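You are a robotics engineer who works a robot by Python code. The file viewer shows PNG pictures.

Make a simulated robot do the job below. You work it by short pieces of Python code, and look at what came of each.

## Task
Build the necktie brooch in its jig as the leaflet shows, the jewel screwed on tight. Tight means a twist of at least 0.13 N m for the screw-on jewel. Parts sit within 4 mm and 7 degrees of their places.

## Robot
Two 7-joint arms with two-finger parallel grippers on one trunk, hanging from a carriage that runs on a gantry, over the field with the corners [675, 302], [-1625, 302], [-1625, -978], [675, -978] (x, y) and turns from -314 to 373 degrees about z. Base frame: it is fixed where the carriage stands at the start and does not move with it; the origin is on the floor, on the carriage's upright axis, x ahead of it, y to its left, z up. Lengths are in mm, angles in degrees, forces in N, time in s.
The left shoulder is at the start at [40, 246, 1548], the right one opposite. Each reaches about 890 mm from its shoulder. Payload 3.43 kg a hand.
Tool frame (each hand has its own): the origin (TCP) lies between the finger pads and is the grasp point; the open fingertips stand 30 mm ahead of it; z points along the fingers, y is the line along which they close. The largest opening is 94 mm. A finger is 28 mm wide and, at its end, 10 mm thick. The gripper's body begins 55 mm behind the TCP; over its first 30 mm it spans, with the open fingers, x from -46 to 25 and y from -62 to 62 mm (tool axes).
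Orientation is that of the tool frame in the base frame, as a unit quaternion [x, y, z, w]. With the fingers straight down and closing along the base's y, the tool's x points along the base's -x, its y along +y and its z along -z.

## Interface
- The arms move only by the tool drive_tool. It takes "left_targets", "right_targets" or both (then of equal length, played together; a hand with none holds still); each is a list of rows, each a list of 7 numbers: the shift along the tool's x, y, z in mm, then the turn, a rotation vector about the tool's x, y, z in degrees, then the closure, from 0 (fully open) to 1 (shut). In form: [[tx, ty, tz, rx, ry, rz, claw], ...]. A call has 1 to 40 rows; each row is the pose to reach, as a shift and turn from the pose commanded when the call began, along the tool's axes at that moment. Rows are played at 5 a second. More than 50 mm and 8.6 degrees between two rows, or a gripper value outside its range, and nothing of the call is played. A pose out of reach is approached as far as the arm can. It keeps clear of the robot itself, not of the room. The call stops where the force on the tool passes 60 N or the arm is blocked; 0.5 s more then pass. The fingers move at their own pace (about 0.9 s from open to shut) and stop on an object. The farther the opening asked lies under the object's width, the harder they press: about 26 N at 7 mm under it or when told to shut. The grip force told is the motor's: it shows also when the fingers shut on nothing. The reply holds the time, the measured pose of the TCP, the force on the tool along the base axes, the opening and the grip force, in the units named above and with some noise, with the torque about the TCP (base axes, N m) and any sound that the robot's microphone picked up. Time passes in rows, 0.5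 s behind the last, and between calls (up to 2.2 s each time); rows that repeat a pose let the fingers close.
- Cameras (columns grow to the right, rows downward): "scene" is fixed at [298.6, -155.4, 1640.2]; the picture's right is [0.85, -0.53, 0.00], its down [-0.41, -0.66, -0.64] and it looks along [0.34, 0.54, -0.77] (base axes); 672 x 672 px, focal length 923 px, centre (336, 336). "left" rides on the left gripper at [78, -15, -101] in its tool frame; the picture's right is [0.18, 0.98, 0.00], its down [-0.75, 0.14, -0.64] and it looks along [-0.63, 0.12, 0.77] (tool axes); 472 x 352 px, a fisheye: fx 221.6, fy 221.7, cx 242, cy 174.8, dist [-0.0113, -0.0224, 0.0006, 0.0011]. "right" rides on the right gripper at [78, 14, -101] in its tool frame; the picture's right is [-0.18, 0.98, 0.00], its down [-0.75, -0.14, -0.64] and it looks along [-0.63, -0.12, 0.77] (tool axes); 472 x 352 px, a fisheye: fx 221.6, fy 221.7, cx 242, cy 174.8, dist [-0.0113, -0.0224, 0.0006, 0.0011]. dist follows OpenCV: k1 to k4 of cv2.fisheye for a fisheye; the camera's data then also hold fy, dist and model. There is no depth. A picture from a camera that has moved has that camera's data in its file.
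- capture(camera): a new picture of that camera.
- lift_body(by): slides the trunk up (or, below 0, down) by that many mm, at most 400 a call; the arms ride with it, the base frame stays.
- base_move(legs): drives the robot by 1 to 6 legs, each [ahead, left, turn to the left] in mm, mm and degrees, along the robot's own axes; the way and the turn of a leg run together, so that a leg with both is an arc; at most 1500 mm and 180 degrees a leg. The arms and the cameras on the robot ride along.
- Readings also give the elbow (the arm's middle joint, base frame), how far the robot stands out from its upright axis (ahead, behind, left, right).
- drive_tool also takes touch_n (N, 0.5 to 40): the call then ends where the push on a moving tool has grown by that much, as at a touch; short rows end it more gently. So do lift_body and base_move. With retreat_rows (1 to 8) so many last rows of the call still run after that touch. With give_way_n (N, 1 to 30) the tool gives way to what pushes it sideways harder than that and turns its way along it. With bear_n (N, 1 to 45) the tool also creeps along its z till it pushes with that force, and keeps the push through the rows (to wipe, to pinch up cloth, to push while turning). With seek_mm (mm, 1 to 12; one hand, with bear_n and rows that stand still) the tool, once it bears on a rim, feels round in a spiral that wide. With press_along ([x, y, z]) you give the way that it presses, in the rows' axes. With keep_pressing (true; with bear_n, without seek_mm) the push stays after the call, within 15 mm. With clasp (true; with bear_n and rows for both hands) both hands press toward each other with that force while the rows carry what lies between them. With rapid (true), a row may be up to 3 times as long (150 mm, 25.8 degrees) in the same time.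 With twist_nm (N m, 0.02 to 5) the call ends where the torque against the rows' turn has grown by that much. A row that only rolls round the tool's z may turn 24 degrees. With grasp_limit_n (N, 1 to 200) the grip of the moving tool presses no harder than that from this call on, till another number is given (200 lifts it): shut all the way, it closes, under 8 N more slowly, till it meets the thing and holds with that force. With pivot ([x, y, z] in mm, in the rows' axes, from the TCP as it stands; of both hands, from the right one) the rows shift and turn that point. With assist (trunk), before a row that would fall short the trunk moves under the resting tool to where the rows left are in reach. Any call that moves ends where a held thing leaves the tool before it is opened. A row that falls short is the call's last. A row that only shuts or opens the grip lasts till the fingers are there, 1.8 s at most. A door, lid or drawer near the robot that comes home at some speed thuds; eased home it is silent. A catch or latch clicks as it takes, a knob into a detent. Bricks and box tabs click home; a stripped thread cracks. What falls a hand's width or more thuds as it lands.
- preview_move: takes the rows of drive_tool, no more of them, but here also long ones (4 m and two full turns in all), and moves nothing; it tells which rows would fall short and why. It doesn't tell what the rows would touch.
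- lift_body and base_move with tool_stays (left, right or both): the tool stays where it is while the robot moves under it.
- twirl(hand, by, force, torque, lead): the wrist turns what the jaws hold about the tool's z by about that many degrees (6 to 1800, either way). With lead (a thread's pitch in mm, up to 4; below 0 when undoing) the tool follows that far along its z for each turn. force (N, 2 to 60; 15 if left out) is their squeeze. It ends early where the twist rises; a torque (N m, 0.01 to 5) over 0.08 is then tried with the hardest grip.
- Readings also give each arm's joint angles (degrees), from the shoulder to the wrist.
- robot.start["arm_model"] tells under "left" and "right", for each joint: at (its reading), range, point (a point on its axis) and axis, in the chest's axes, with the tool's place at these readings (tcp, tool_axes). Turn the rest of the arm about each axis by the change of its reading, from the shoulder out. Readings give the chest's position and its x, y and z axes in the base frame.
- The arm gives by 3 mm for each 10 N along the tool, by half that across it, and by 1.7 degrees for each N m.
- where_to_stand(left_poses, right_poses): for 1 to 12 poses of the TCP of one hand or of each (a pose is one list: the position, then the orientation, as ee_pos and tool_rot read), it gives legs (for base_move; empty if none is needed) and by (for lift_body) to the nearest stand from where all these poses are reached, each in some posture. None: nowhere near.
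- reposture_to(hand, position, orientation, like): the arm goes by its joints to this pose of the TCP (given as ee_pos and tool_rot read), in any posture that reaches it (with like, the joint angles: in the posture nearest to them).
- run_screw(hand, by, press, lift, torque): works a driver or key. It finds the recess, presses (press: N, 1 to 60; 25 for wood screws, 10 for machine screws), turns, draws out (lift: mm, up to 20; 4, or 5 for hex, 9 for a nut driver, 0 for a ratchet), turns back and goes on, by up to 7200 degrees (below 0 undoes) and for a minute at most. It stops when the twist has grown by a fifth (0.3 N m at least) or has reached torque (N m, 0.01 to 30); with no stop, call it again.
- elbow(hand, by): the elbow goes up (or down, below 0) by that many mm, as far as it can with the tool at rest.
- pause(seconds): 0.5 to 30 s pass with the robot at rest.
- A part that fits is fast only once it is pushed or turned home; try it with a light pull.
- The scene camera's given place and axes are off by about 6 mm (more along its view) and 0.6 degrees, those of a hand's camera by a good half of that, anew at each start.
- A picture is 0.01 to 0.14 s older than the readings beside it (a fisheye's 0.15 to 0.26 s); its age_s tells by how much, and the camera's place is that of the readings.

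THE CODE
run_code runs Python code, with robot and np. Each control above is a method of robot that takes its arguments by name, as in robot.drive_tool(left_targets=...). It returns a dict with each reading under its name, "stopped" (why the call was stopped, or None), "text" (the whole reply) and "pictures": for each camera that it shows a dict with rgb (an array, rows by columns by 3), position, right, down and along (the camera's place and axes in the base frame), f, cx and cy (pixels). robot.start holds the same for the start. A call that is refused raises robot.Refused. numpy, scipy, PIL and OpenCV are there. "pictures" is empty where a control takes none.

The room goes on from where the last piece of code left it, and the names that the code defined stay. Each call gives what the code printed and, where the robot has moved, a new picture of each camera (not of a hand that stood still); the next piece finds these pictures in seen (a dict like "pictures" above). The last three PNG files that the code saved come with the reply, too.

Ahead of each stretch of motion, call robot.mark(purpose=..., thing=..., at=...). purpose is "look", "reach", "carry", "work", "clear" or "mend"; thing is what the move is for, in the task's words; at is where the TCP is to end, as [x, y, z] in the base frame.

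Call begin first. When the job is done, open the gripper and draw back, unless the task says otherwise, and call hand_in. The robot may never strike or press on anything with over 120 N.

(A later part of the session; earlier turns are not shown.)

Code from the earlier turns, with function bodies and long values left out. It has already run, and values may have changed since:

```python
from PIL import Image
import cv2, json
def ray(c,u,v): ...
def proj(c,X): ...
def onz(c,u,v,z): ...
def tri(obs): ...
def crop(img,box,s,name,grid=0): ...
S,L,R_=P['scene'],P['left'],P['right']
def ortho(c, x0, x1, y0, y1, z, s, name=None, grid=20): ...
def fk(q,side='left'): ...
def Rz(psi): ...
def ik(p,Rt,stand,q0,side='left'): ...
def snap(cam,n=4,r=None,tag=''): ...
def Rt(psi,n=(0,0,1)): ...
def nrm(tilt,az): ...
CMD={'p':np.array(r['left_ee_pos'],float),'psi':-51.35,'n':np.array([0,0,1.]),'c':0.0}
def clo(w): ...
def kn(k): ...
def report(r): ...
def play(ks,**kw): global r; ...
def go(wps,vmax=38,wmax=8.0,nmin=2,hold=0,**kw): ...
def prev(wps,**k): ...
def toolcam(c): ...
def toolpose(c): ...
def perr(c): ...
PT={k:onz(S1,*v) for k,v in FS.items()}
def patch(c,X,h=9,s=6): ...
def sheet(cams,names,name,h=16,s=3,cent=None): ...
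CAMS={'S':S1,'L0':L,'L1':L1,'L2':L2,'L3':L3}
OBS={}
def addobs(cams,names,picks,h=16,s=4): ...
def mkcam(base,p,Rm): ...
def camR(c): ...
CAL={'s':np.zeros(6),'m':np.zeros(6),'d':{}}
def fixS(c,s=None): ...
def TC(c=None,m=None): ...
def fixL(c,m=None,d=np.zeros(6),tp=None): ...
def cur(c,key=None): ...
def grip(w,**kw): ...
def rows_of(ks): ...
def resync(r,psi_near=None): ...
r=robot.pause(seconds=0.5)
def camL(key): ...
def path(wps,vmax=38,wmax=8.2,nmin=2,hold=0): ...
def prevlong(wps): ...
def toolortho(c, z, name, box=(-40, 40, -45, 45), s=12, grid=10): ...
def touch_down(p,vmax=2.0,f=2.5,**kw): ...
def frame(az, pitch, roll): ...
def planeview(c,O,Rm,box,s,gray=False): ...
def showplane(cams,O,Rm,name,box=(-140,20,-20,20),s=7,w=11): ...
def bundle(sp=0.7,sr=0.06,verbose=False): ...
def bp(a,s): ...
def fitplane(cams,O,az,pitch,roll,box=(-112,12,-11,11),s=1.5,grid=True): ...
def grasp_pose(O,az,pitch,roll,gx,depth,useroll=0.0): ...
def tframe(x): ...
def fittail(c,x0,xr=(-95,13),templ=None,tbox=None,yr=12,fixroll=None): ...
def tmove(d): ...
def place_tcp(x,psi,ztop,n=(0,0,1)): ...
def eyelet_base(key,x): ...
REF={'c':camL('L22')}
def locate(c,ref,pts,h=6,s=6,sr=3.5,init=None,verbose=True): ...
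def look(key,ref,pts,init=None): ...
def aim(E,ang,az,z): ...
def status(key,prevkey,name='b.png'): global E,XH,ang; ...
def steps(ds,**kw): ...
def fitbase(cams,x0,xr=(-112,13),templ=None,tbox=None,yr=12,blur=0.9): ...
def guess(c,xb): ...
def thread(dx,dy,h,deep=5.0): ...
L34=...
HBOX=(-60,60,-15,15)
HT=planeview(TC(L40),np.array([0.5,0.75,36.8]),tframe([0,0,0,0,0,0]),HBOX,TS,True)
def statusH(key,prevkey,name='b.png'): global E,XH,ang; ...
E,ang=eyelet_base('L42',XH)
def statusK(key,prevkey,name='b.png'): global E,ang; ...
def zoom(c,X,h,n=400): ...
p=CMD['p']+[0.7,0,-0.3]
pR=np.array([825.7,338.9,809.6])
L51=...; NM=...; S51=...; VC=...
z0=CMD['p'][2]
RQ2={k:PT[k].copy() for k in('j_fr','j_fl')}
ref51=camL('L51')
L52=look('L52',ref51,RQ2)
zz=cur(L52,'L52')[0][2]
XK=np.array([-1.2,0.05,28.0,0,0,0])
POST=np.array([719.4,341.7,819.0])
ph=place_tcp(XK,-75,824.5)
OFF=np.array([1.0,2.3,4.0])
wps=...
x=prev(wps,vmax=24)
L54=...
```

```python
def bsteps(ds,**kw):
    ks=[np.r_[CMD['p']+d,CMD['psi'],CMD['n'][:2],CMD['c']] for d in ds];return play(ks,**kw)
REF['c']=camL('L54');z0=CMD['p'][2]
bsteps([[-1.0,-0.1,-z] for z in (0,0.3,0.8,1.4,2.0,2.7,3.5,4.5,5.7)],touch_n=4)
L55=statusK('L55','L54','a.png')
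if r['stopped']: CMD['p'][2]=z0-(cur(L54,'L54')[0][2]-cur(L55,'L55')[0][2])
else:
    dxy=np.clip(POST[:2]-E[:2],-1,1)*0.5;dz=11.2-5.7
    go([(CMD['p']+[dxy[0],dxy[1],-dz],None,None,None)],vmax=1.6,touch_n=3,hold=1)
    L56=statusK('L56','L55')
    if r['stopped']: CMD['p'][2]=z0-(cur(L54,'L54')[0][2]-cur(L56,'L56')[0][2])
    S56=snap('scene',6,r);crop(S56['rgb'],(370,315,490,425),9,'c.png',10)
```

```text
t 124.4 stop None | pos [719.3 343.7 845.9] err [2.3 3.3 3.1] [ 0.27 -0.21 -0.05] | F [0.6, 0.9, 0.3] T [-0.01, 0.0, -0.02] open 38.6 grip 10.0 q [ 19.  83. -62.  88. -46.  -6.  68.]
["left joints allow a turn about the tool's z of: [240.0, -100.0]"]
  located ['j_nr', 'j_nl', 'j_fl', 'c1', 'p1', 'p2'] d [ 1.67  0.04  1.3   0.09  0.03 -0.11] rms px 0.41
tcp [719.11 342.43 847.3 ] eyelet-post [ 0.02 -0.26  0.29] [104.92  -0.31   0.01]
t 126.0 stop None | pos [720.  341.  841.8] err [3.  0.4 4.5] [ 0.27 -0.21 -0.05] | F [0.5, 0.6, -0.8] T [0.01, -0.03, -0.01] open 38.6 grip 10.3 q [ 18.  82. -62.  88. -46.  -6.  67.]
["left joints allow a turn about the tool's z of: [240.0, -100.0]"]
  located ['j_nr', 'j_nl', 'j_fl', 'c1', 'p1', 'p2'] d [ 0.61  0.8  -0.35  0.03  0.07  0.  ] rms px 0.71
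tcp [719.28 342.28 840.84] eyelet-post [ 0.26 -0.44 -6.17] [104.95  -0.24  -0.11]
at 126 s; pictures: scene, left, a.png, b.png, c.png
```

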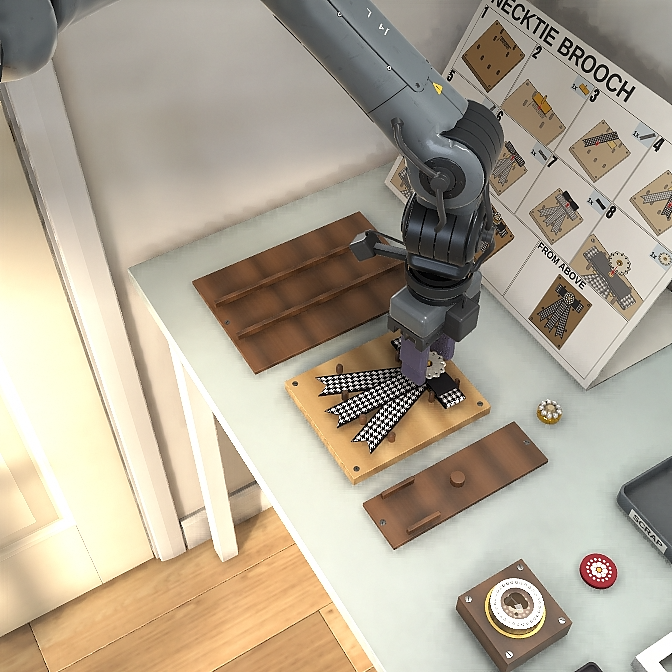

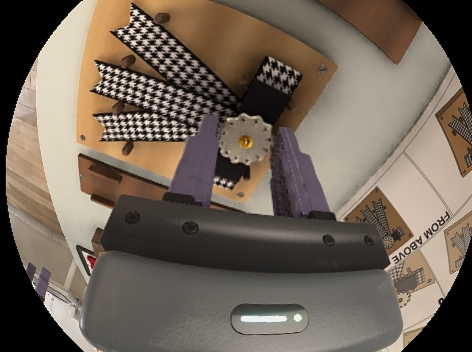

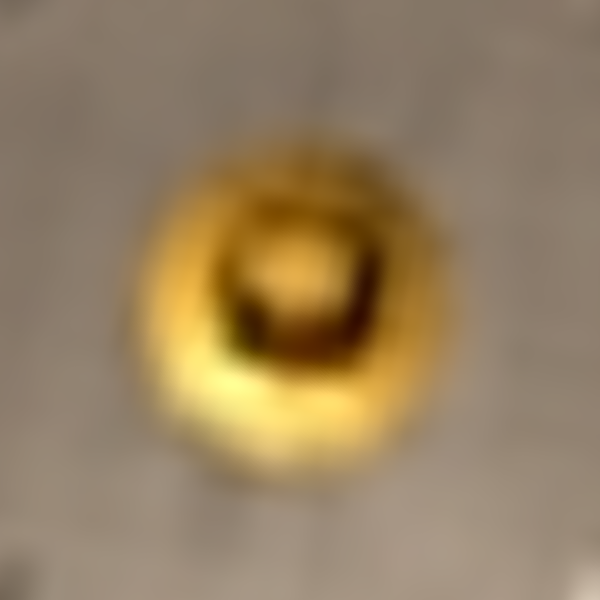

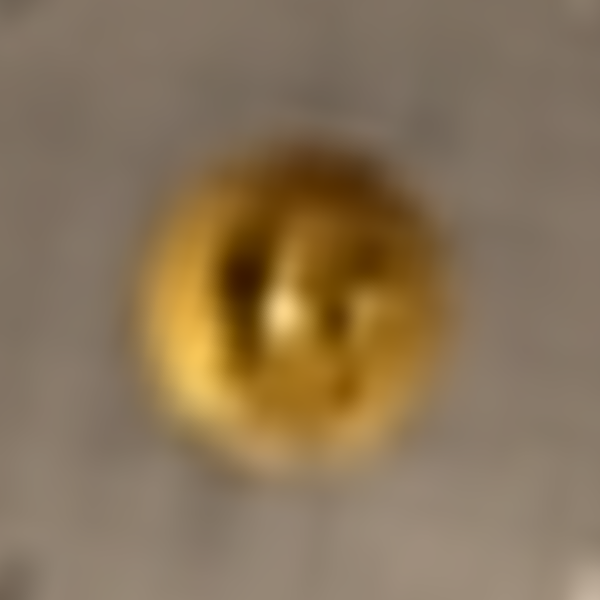

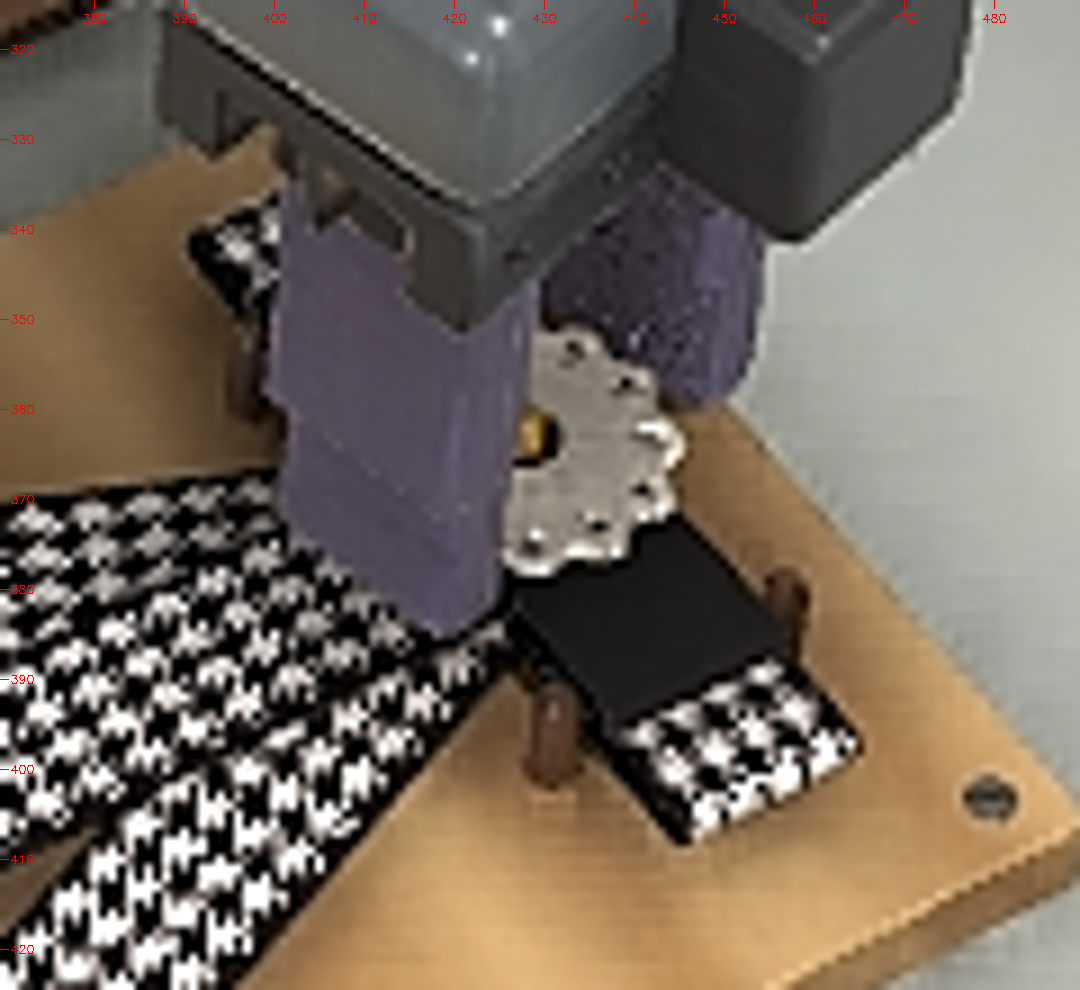

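```python
robot.mark(purpose='clear',thing='lace rosette',at=[719,342,856])
p=CMD['p']+[0,0.2,-0.8]
play([np.r_[p,CMD['psi'],0,0,1.0],np.r_[p,CMD['psi'],0,0,clo(46)]])
OFF=np.array([1.5,2.3,3.8])
pJ=np.array([812.5,231.7,812.0])
wps=[(CMD['p']+[1,-1,16],None,None,None),([795,255,852],-48,None,clo(38)),(pJ+[0,0,15]-OFF,-40,None,clo(36))]
x=prev(wps+[(pJ-OFF,None,None,None)])
if 'every row' in x['text']:
    robot.mark(purpose='reach',thing='screw-on jewel',at=[float(v) for v in pJ])
    go(wps,vmax=32,hold=2)
    L57=snap('left',6,r,'J_hover');perr(L57);S57=snap('scene',6,r);CAMS['L57']=L57
    toolortho(L57,36,'b.png',(-30,30,-30,30),15)
    ortho(fixS(S57),680,760,270,410,812,8,'a.png',10)
    VC={'L57':fixL(L57)};NM=['j_fr','s_f','j_fl','j_nr','s_n'];sheet(VC,NM,'c.png',8,12)
```

```text
t 127.0 stop None | pos [720.  341.1 841.8] err [3.  0.3 5.3] [ 0.27 -0.21 -0.05] | F [0.4, -0.3, 0.0] T [0.0, -0.02, 0.0] open 45.7 grip 0.1 q [ 18.  82. -62.  88. -46.  -6.  67.]
["left joints allow a turn about the tool's z of: [240.0, -100.0]"]
8 every row is in reach
t 129.1 stop None | pos [812.4 232.2 826.4] err [1.4 2.8 3.2] [ 0.22 -0.08  0.23] | F [0.5, -0.4, -0.4] T [0.06, -0.02, 0.0] open 36.2 grip 0.0 q [ 38.  57. -56.  50. -64. -12.  84.]
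["left joints allow a turn about the tool's z of: [290.0, -340.0]"]
  cam-derived [813.19 230.49 825.16] err [2.19 1.09 1.96] [ 0.28 -0.04  0.27]
at 129 s; pictures: scene, left, b.png, a.png, c.png
```

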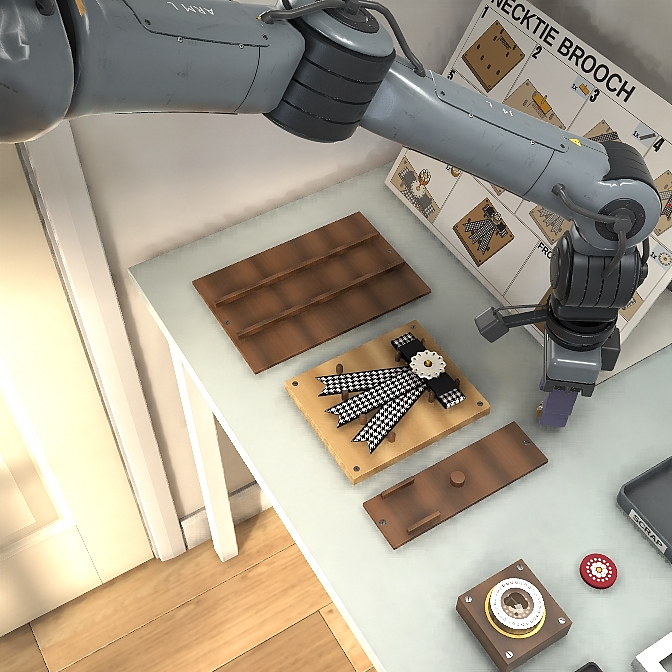

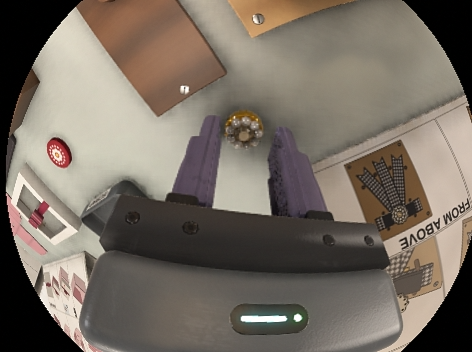

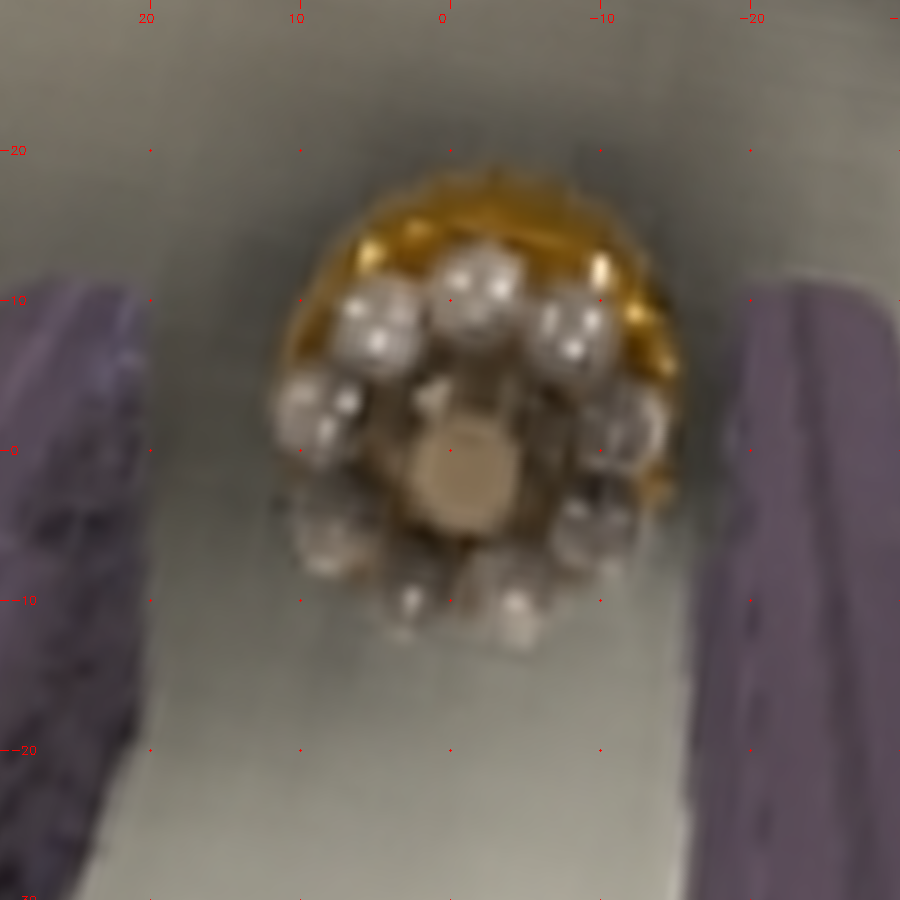

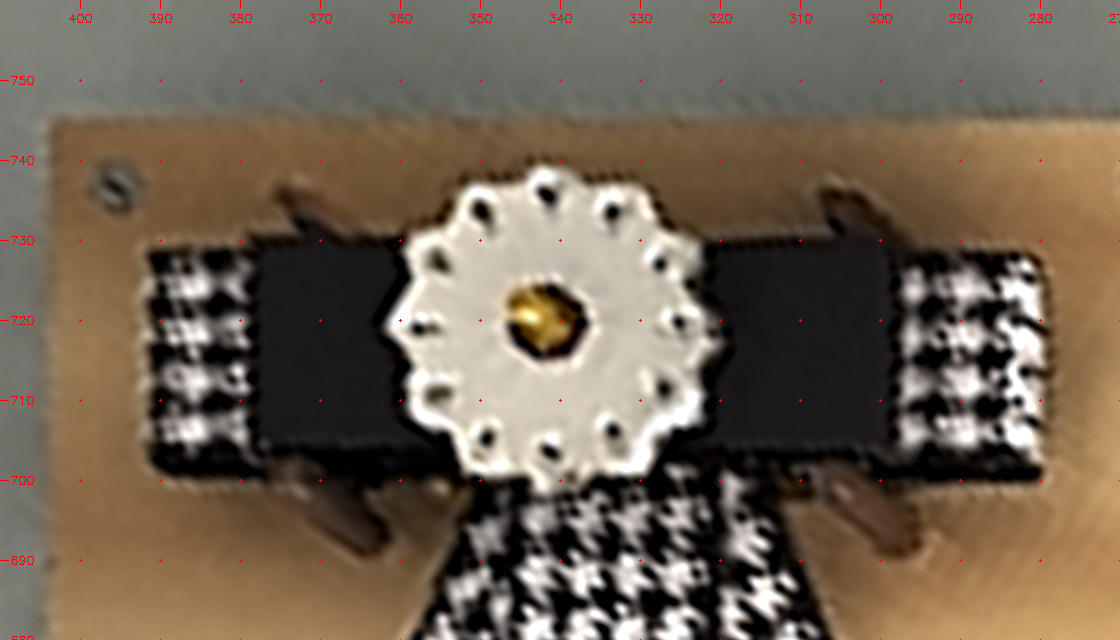

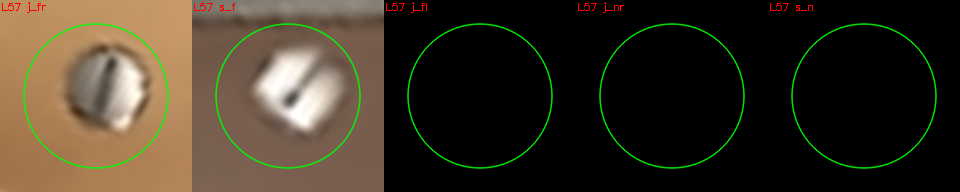

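```python
addobs(VC,NM,[(107,87),(301,89)],8,12)
OBS[('L57','jew')]=proj(TC(L57),np.array([-1.6,-1.1,36.]))
c34=fixL(L34,None,np.array([0.49,-0.04,-0.45,-0.01,-0.31,-0.29]))
bundle(sp=0.8,sr=0.15);CAL['d']['zero']=np.zeros(6)
print(PT['jew'].round(2),tri([(camL('L57'),*OBS[('L57','jew')]),(fixS(S),*OBS[('S','jew')]),(c34,*proj(c34,np.array([812.6,226.25,789.5])))]))
p_,Rm_=cur(L57,'L57');xj=Rm_.inv().apply(PT['jew']-p_);print(p_.round(2),xj.round(2))
def jewelview(c,xj,name,R=13.5,h=None):
    h=PT['jew'][2]-780 if h is None else h
    a=toolortho(c,xj[2]+h,None,(-30,25,-25,25),16,10).copy();t=TC(c)
    th=np.linspace(0,2*np.pi,60)
    for rr,z in ((R,xj[2]+h),(3.8,xj[2])):
        for X in np.stack([xj[0]+rr*np.cos(th),xj[1]+rr*np.sin(th),np.full(60,z)],1):
            Y=onz(t,*proj(t,X),xj[2]+h);cv2.circle(a,(int((25-Y[1])*16),int((25-Y[0])*16)),1,(0,255,0),-1)
    Image.fromarray(a).save(name)
jewelview(L57,xj,'a.png')
```

```text
cost 61.9 scene [-1.02 -3.64 -3.49  0.35  0.03  0.49] mount [-1.42 -1.68  0.15  0.05 -0.33  0.1 ]
[811.01 230.94 792.88] (array([810.40731855, 230.62235537, 793.61181756]), [0.55, 0.22, 0.45])
[812.55 231.49 825.05] [ 0.75 -1.55 32.16]
at 129 s; pictures: a.png
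```

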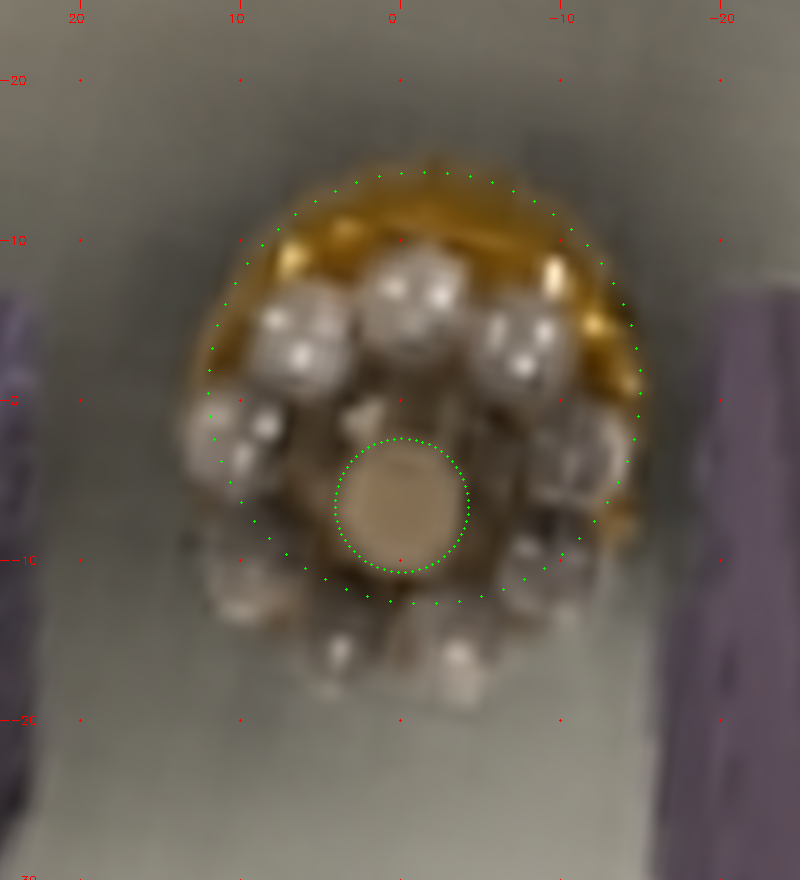

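```python
PT['jew']=np.array([810.8,230.85,793.1]);JW=PT['jew'].copy()
go([(tmove([0.9,-1.5,3]),None,None,None),(tmove([0.9,-1.5,13.0]),None,None,None)],vmax=5,hold=2,touch_n=4)
ref57=camL('L57');RQ3={'j_fr':PT['j_fr'].copy(),'s_f':PT['s_f'].copy(),'jew':JW,'rc1':np.array([771,183,784.]),'rc2':np.array([771,241,784.])}
L58=look('L58',ref57,RQ3)
p_,Rm_=cur(L58,'L58');xj=Rm_.inv().apply(JW-p_);print(p_.round(2),xj.round(2))
jewelview(L58,xj,'a.png',14)
```

```text
t 130.7 stop None | pos [811.2 231.2 813.5] err [1.9 2.4 3.3] [ 0.22 -0.08  0.23] | F [0.6, 0.9, 0.3] T [0.02, 0.0, -0.01] open 36.2 grip 0.0 q [ 37.  55. -56.  48. -63. -12.  83.]
["left joints allow a turn about the tool's z of: [290.0, -340.0]"]
  located ['j_fr', 's_f', 'jew', 'rc1', 'rc2'] d [ 0.28  1.27 -0.81  0.02 -0.02  0.1 ] rms px 0.1
[811.15 232.16 812.24] [-0.63 -1.35 19.13]
at 131 s; pictures: scene, left, a.png
```

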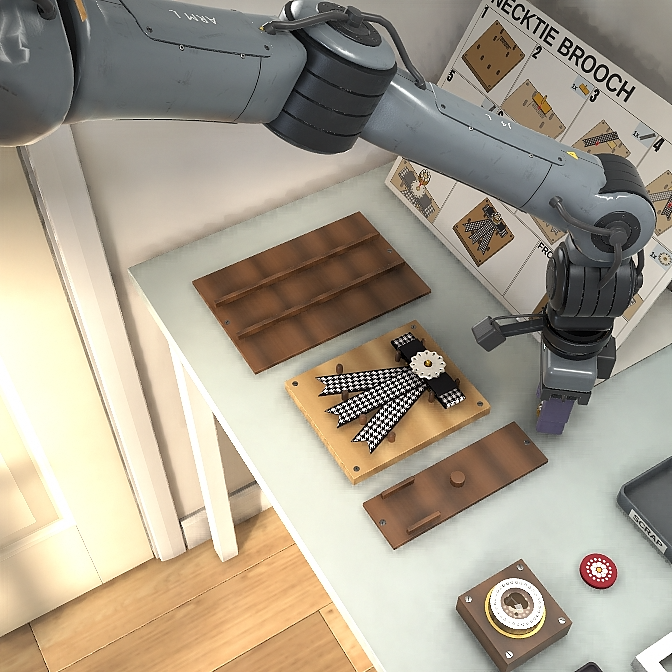

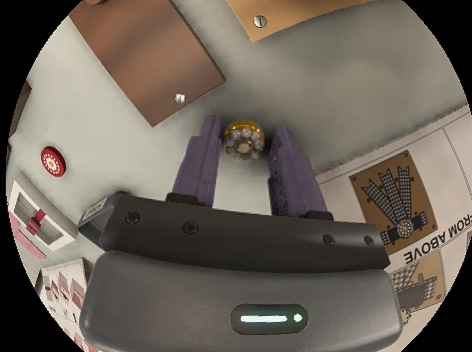

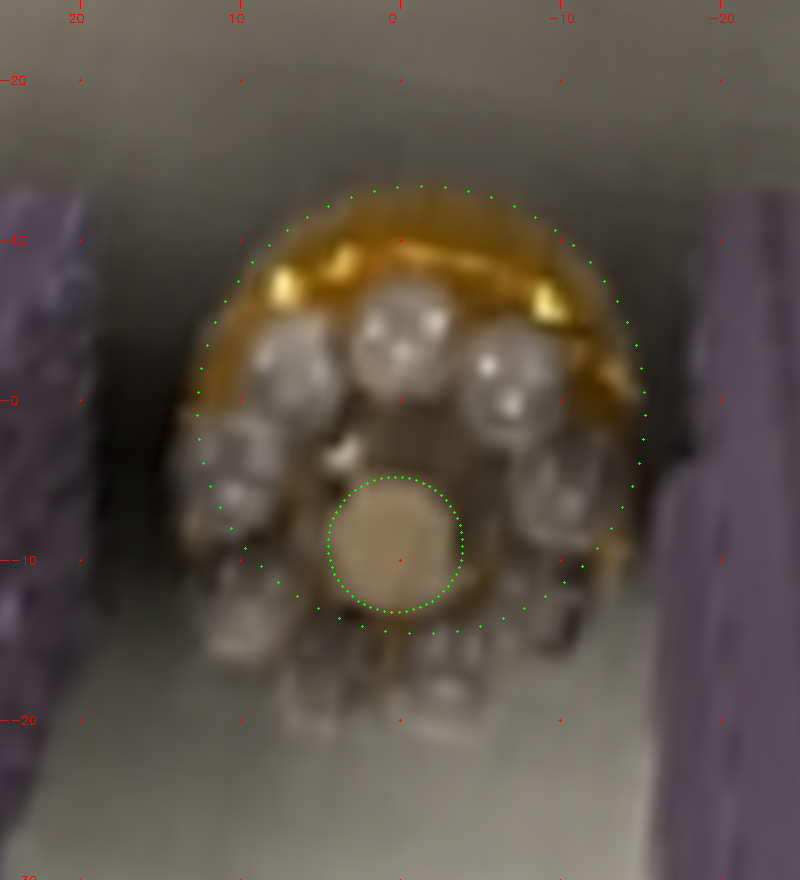

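```python
p=tmove([-0.35,-0.6,0])
play([np.r_[p,CMD['psi'],0,0,CMD['c']],np.r_[p,CMD['psi'],0,0,1.0]],grasp_limit_n=16)
L59=look('L59',ref57,{k:v for k,v in RQ3.items() if k!='jew'})
p_,Rm_=cur(L59,'L59');xj=Rm_.inv().apply(JW-p_);print(p_.round(2),xj.round(2))
xj[1]=0
jewelview(L59,xj,'a.png',14)
```

```text
t 132.0 stop None | pos [811.7 231.  813.3] err [2.5 2.9 3.1] [ 0.22 -0.08  0.23] | F [0.4, 0.2, -0.4] T [0.01, 0.01, 0.01] open 25.8 grip 14.7 q [ 38.  55. -56.  48. -63. -12.  83.]
["left joints allow a turn about the tool's z of: [290.0, -340.0]"]
  located ['j_fr', 's_f', 'rc1', 'rc2'] d [ 0.18 -0.03 -1.06 -0.02  0.    0.14] rms px 0.09
[811.14 230.48 812.4 ] [ 0.45 -0.05 19.3 ]
at 132 s; pictures: scene, left, a.png
```

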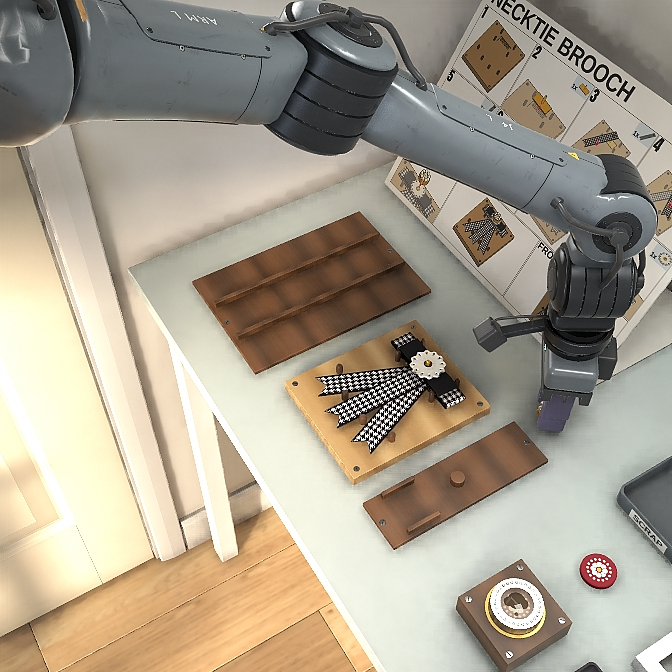

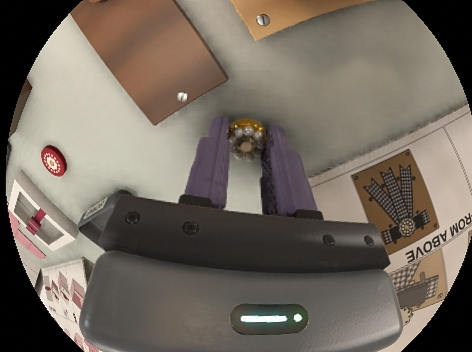

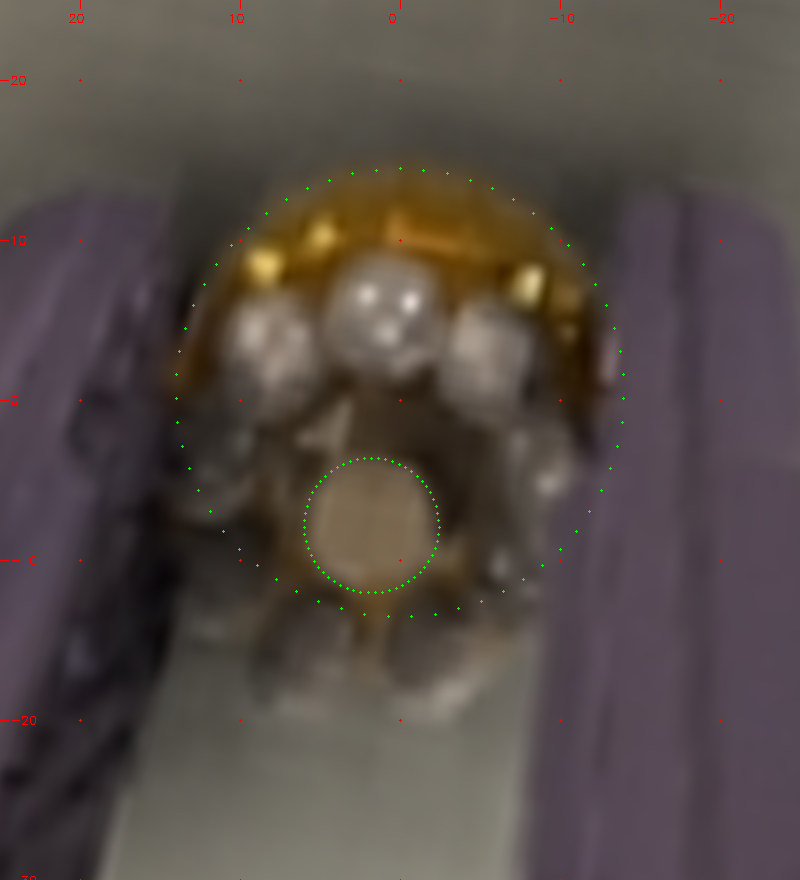

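```python
XJ=xj.copy();XK=np.array([0.5,0.1,32.4,0,0,0]);POST=np.array([719.6,341.5,818.3])
psi=-5
ph=place_tcp(XK,psi,822.5);print(ph)
OFF=np.array([1.8,2.3,3.2])
wps=[(CMD['p']+[-2,2,32],CMD['psi']+1,None,None),([765,288,861],-22,None,None),(ph-OFF+[6,-7,4],psi-2,None,None),(ph-OFF,psi,None,None)]
x=prev(wps,vmax=22,wmax=5)
if 'every row' in x['text']:
    robot.mark(purpose='carry',thing='screw-on jewel onto the post',at=[float(ph[0]),float(ph[1]),849])
    go(wps,vmax=22,wmax=5,hold=2)
    REF['c']=camL('L16');RQ={k:PT[k].copy() for k in('j_fl','j_fr','s_f')};RQ.update(c1=np.array([755.5,417,793.2]),c3=np.array([755.5,267.3,793.2]),p1=np.array([636,397,799.]),p2=np.array([635.5,287.7,799.]),st=np.array([668,213,791.]),rc1=np.array([771,183,784.]))
    L60=statusK('L60','zero');S60=snap('scene',6,r)
    jewelview(L60,XJ,'a.png',14)
    ortho(camL('L60'),660,770,260,425,812.2,7,'b.png',10)
    crop(S60['rgb'],(385,315,475,415),10,'c.png',10)
```

```text
[720.08938177 341.35680266 854.9       ]
11 every row is in reach
t 134.7 stop None | pos [717.8 340.7 854.4] err [-0.5  1.6  2.7] [-0.11  0.    0.19] | F [-0.3, -0.4, -0.4] T [0.01, 0.0, 0.01] open 25.8 grip 14.2 q [ 10.  83. -52.  90. -48.  -6. 138.]
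["left joints allow a turn about the tool's z of: [310.0, -30.0]"]
  located ['j_fl', 'j_fr', 's_f', 'c1', 'c3', 'p1', 'st', 'rc1'] d [ 1.05 -0.3  -0.82  0.07  0.05 -0.12] rms px 0.41
tcp [718.13 340.57 853.72] eyelet-post [-2.02 -0.78  3.02] [175.04  -0.1    0.  ]
at 135 s; pictures: scene, left, a.png, b.png, c.png
```

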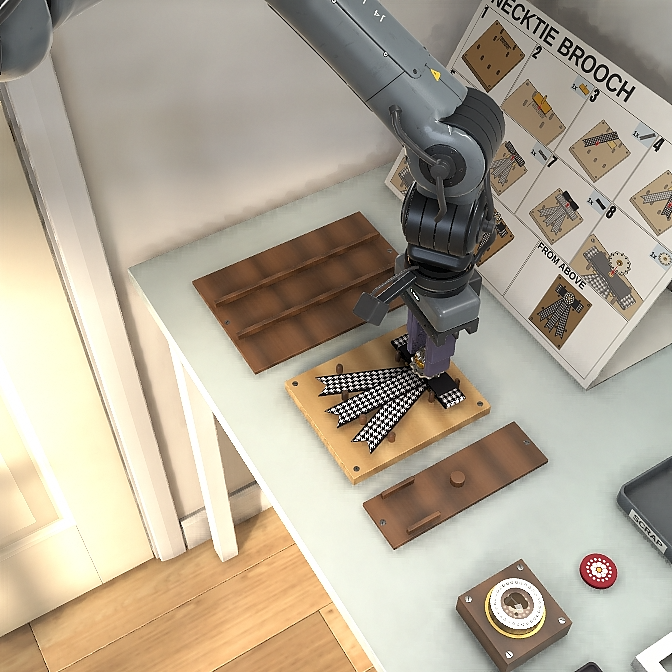

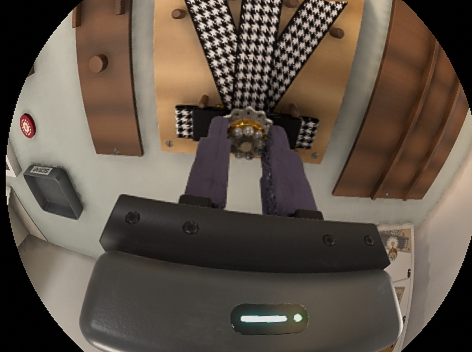

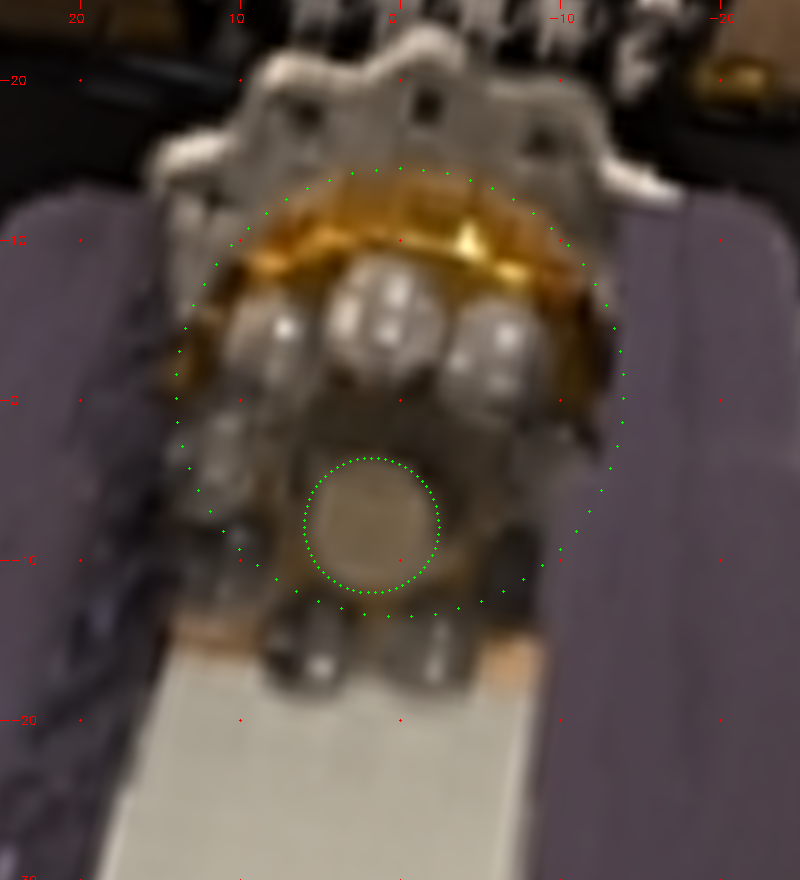

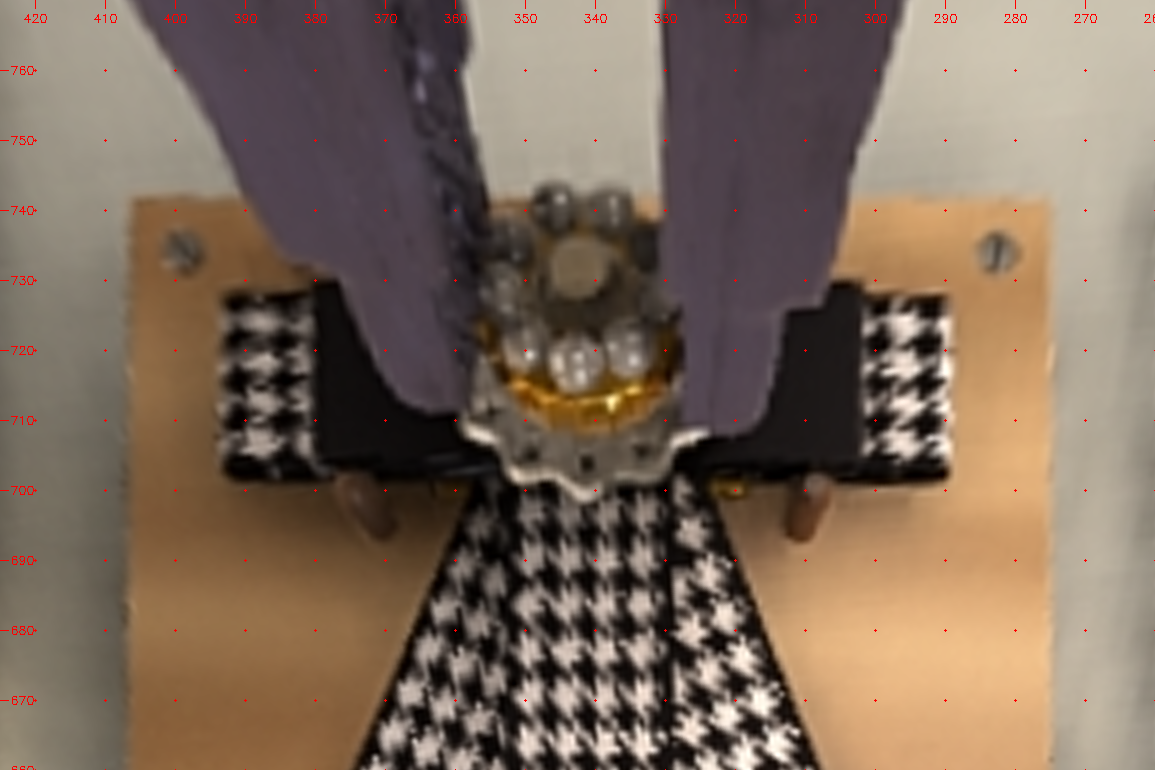

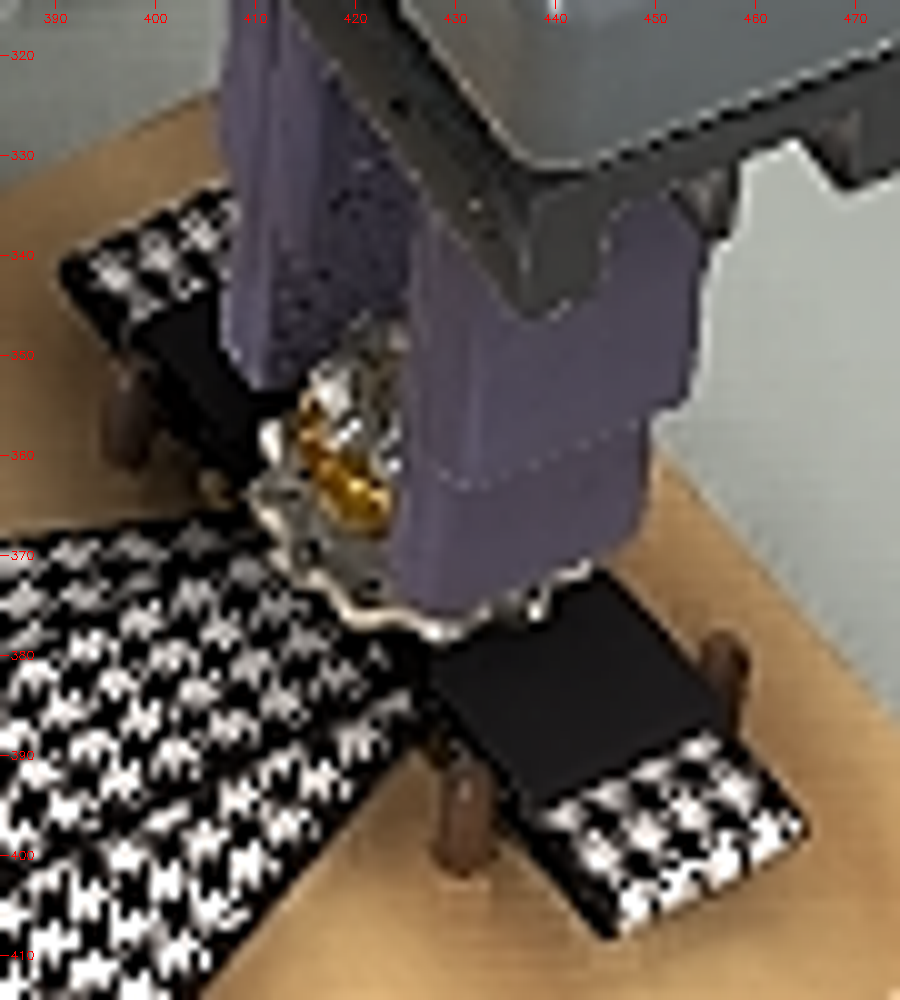

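```python
POST=np.array([719.7,341.5,818.3])
REF['c']=camL('L60');RQ={k:RQ[k] for k in('j_fl','j_fr','s_f','c1','c3','rc1','p1')}
bsteps([[1.9,0.8,-0.8],[1.9,0.8,-1.6],[1.9,0.8,-1.6],[1.9,0.8,-1.6]])
L61=statusK('L61','L60')
```

```text
t 135.6 stop None | pos [721.4 341.6 852.4] err [1.2 1.7 2.3] [-0.11  0.    0.19] | F [0.5, 0.0, 0.0] T [0.0, 0.03, 0.01] open 25.8 grip 14.1 q [ 10.  83. -51.  89. -48.  -6. 137.]
["left joints allow a turn about the tool's z of: [310.0, -30.0]"]
  located ['j_fl', 'j_fr', 's_f', 'c1', 'c3', 'rc1', 'p1'] d [ 1.15  0.1  -0.7   0.08  0.   -0.2 ] rms px 0.07
tcp [721.77 341.67 852.19] eyelet-post [1.54 0.33 1.49] [175.01  -0.08  -0.02]
at 136 s; pictures: scene, left, b.png
```

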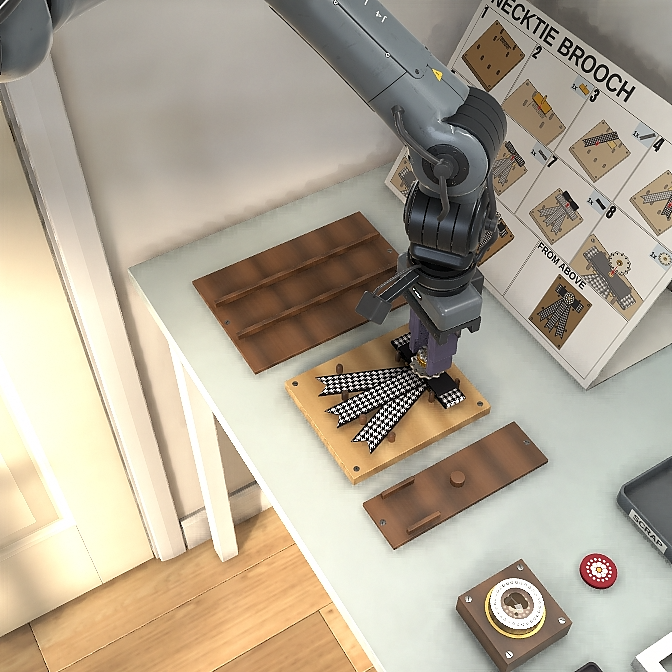

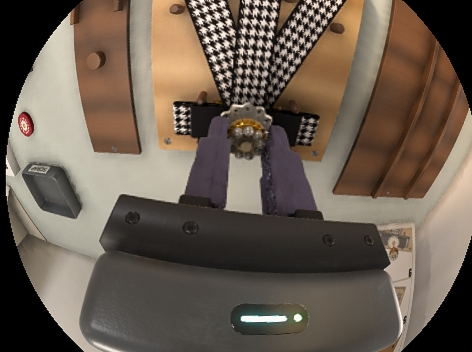

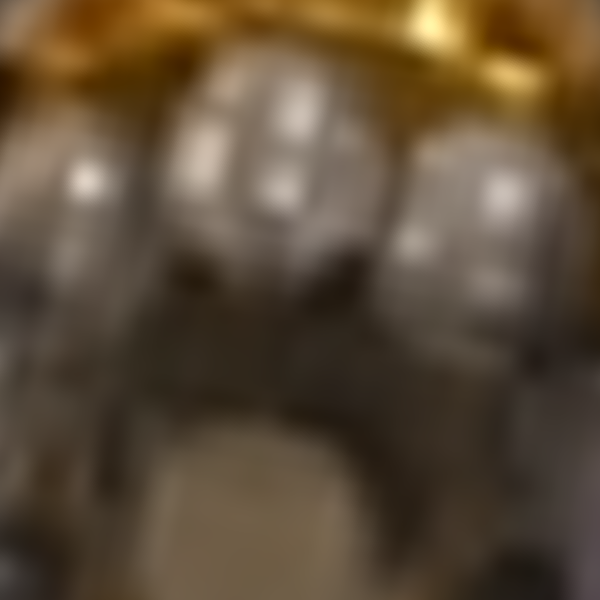

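```python
bsteps([[-1.3,-0.3,-0.4],[-1.3,-0.3,-0.9],[-1.3,-0.3,-0.9],[-1.3,-0.3,-0.9]])
L62=statusK('L62','L61')
if np.linalg.norm((E-POST)[:2])<0.85:
    z0=CMD['p'][2]
    bsteps([[0,0,-z] for z in np.arange(0.6,6.1,0.6)],touch_n=3)
    L63=statusK('L63','L62')
    if r['stopped']: CMD['p'][2]=z0-(cur(L62,'L62')[0][2]-cur(L63,'L63')[0][2])
    jewelview(L63,XJ,'a.png',14)
```

```text
t 136.5 stop None | pos [720.3 340.8 852.6] err [1.4 1.2 3.4] [-0.11  0.    0.07] | F [-0.4, 0.0, 0.3] T [0.02, 0.01, 0.0] open 25.8 grip 14.2 q [ 10.  83. -51.  89. -48.  -6. 137.]
["left joints allow a turn about the tool's z of: [310.0, -30.0]"]
  located ['j_fl', 'j_fr', 's_f', 'c1', 'c3', 'rc1', 'p1'] d [ 1.19  0.9   0.06  0.07 -0.   -0.25] rms px 0.08
tcp [720.9  340.78 852.07] eyelet-post [ 0.64 -0.6   1.38] [175.01  -0.12   0.04]
at 137 s; pictures: scene, b.png
```

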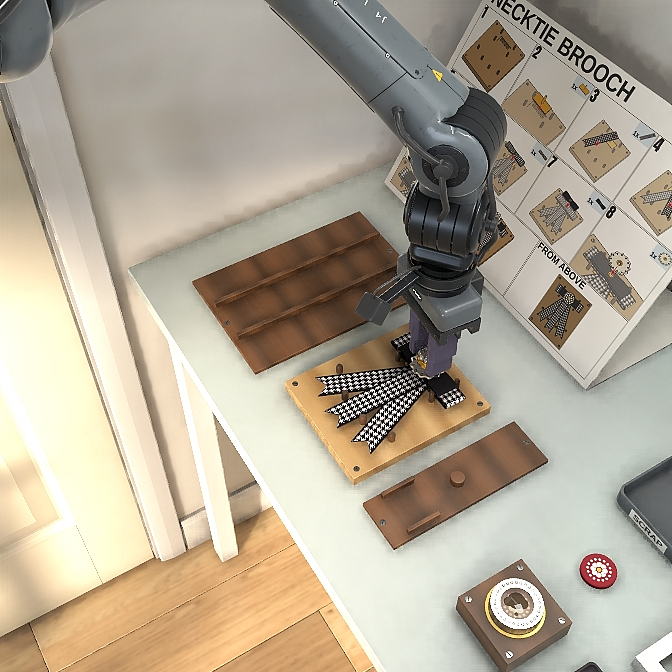

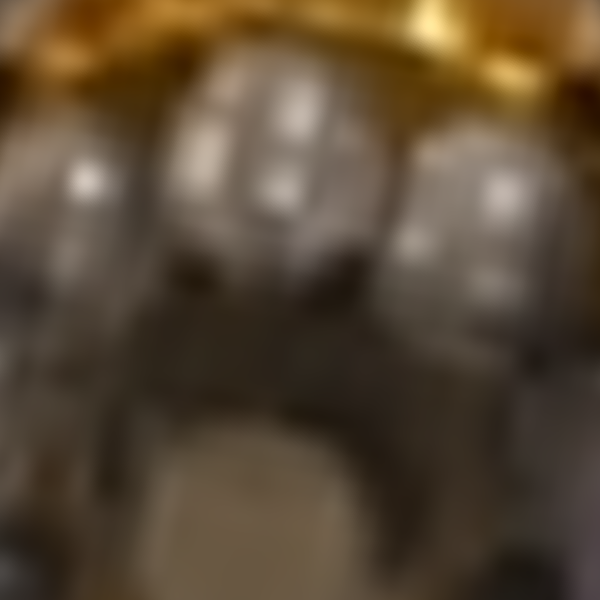

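```python
z0=CMD['p'][2]
bsteps([[-0.3,0.2,-z] for z in np.arange(0.6,7.3,0.6)],touch_n=3.5)
L63=statusK('L63','L62')
if r['stopped']: CMD['p'][2]=z0-(cur(L62,'L62')[0][2]-cur(L63,'L63')[0][2])
jewelview(L63,XJ,'a.png',14)
```

```text
t 138.8 stop stopped in row 9 (left hand): the force on the tool changed by as much as was asked; the commanded pose now lies on the row's line, as far along as the tool got | pos [720.6 342.8 848.6] err [2.  3.  6.6] [0.   0.   0.07] | F [-0.3, -0.7, 0.2] T [0.02, 0.03, 0.0] open 25.8 grip 13.8 q [ 10.  82. -52.  88. -48.  -6. 137.]
["left joints allow a turn about the tool's z of: [310.0, -30.0]", "stopped in row 9 (left hand): the force on the tool changed by as much as was asked; the commanded pose now lies on the row's line, as far along as the tool got"]
STOPPED: CMD must be resynced
  located ['j_fl', 'j_fr', 's_f', 'c1', 'c3', 'rc1', 'p1'] d [ 0.26  0.2  -0.52  0.02  0.03 -0.11] rms px 0.15
tcp [720.19 342.33 848.08] eyelet-post [-0.06  0.98 -2.62] [175.01  -0.1   -0.01]
at 139 s; pictures: scene, left, b.png, a.png
```

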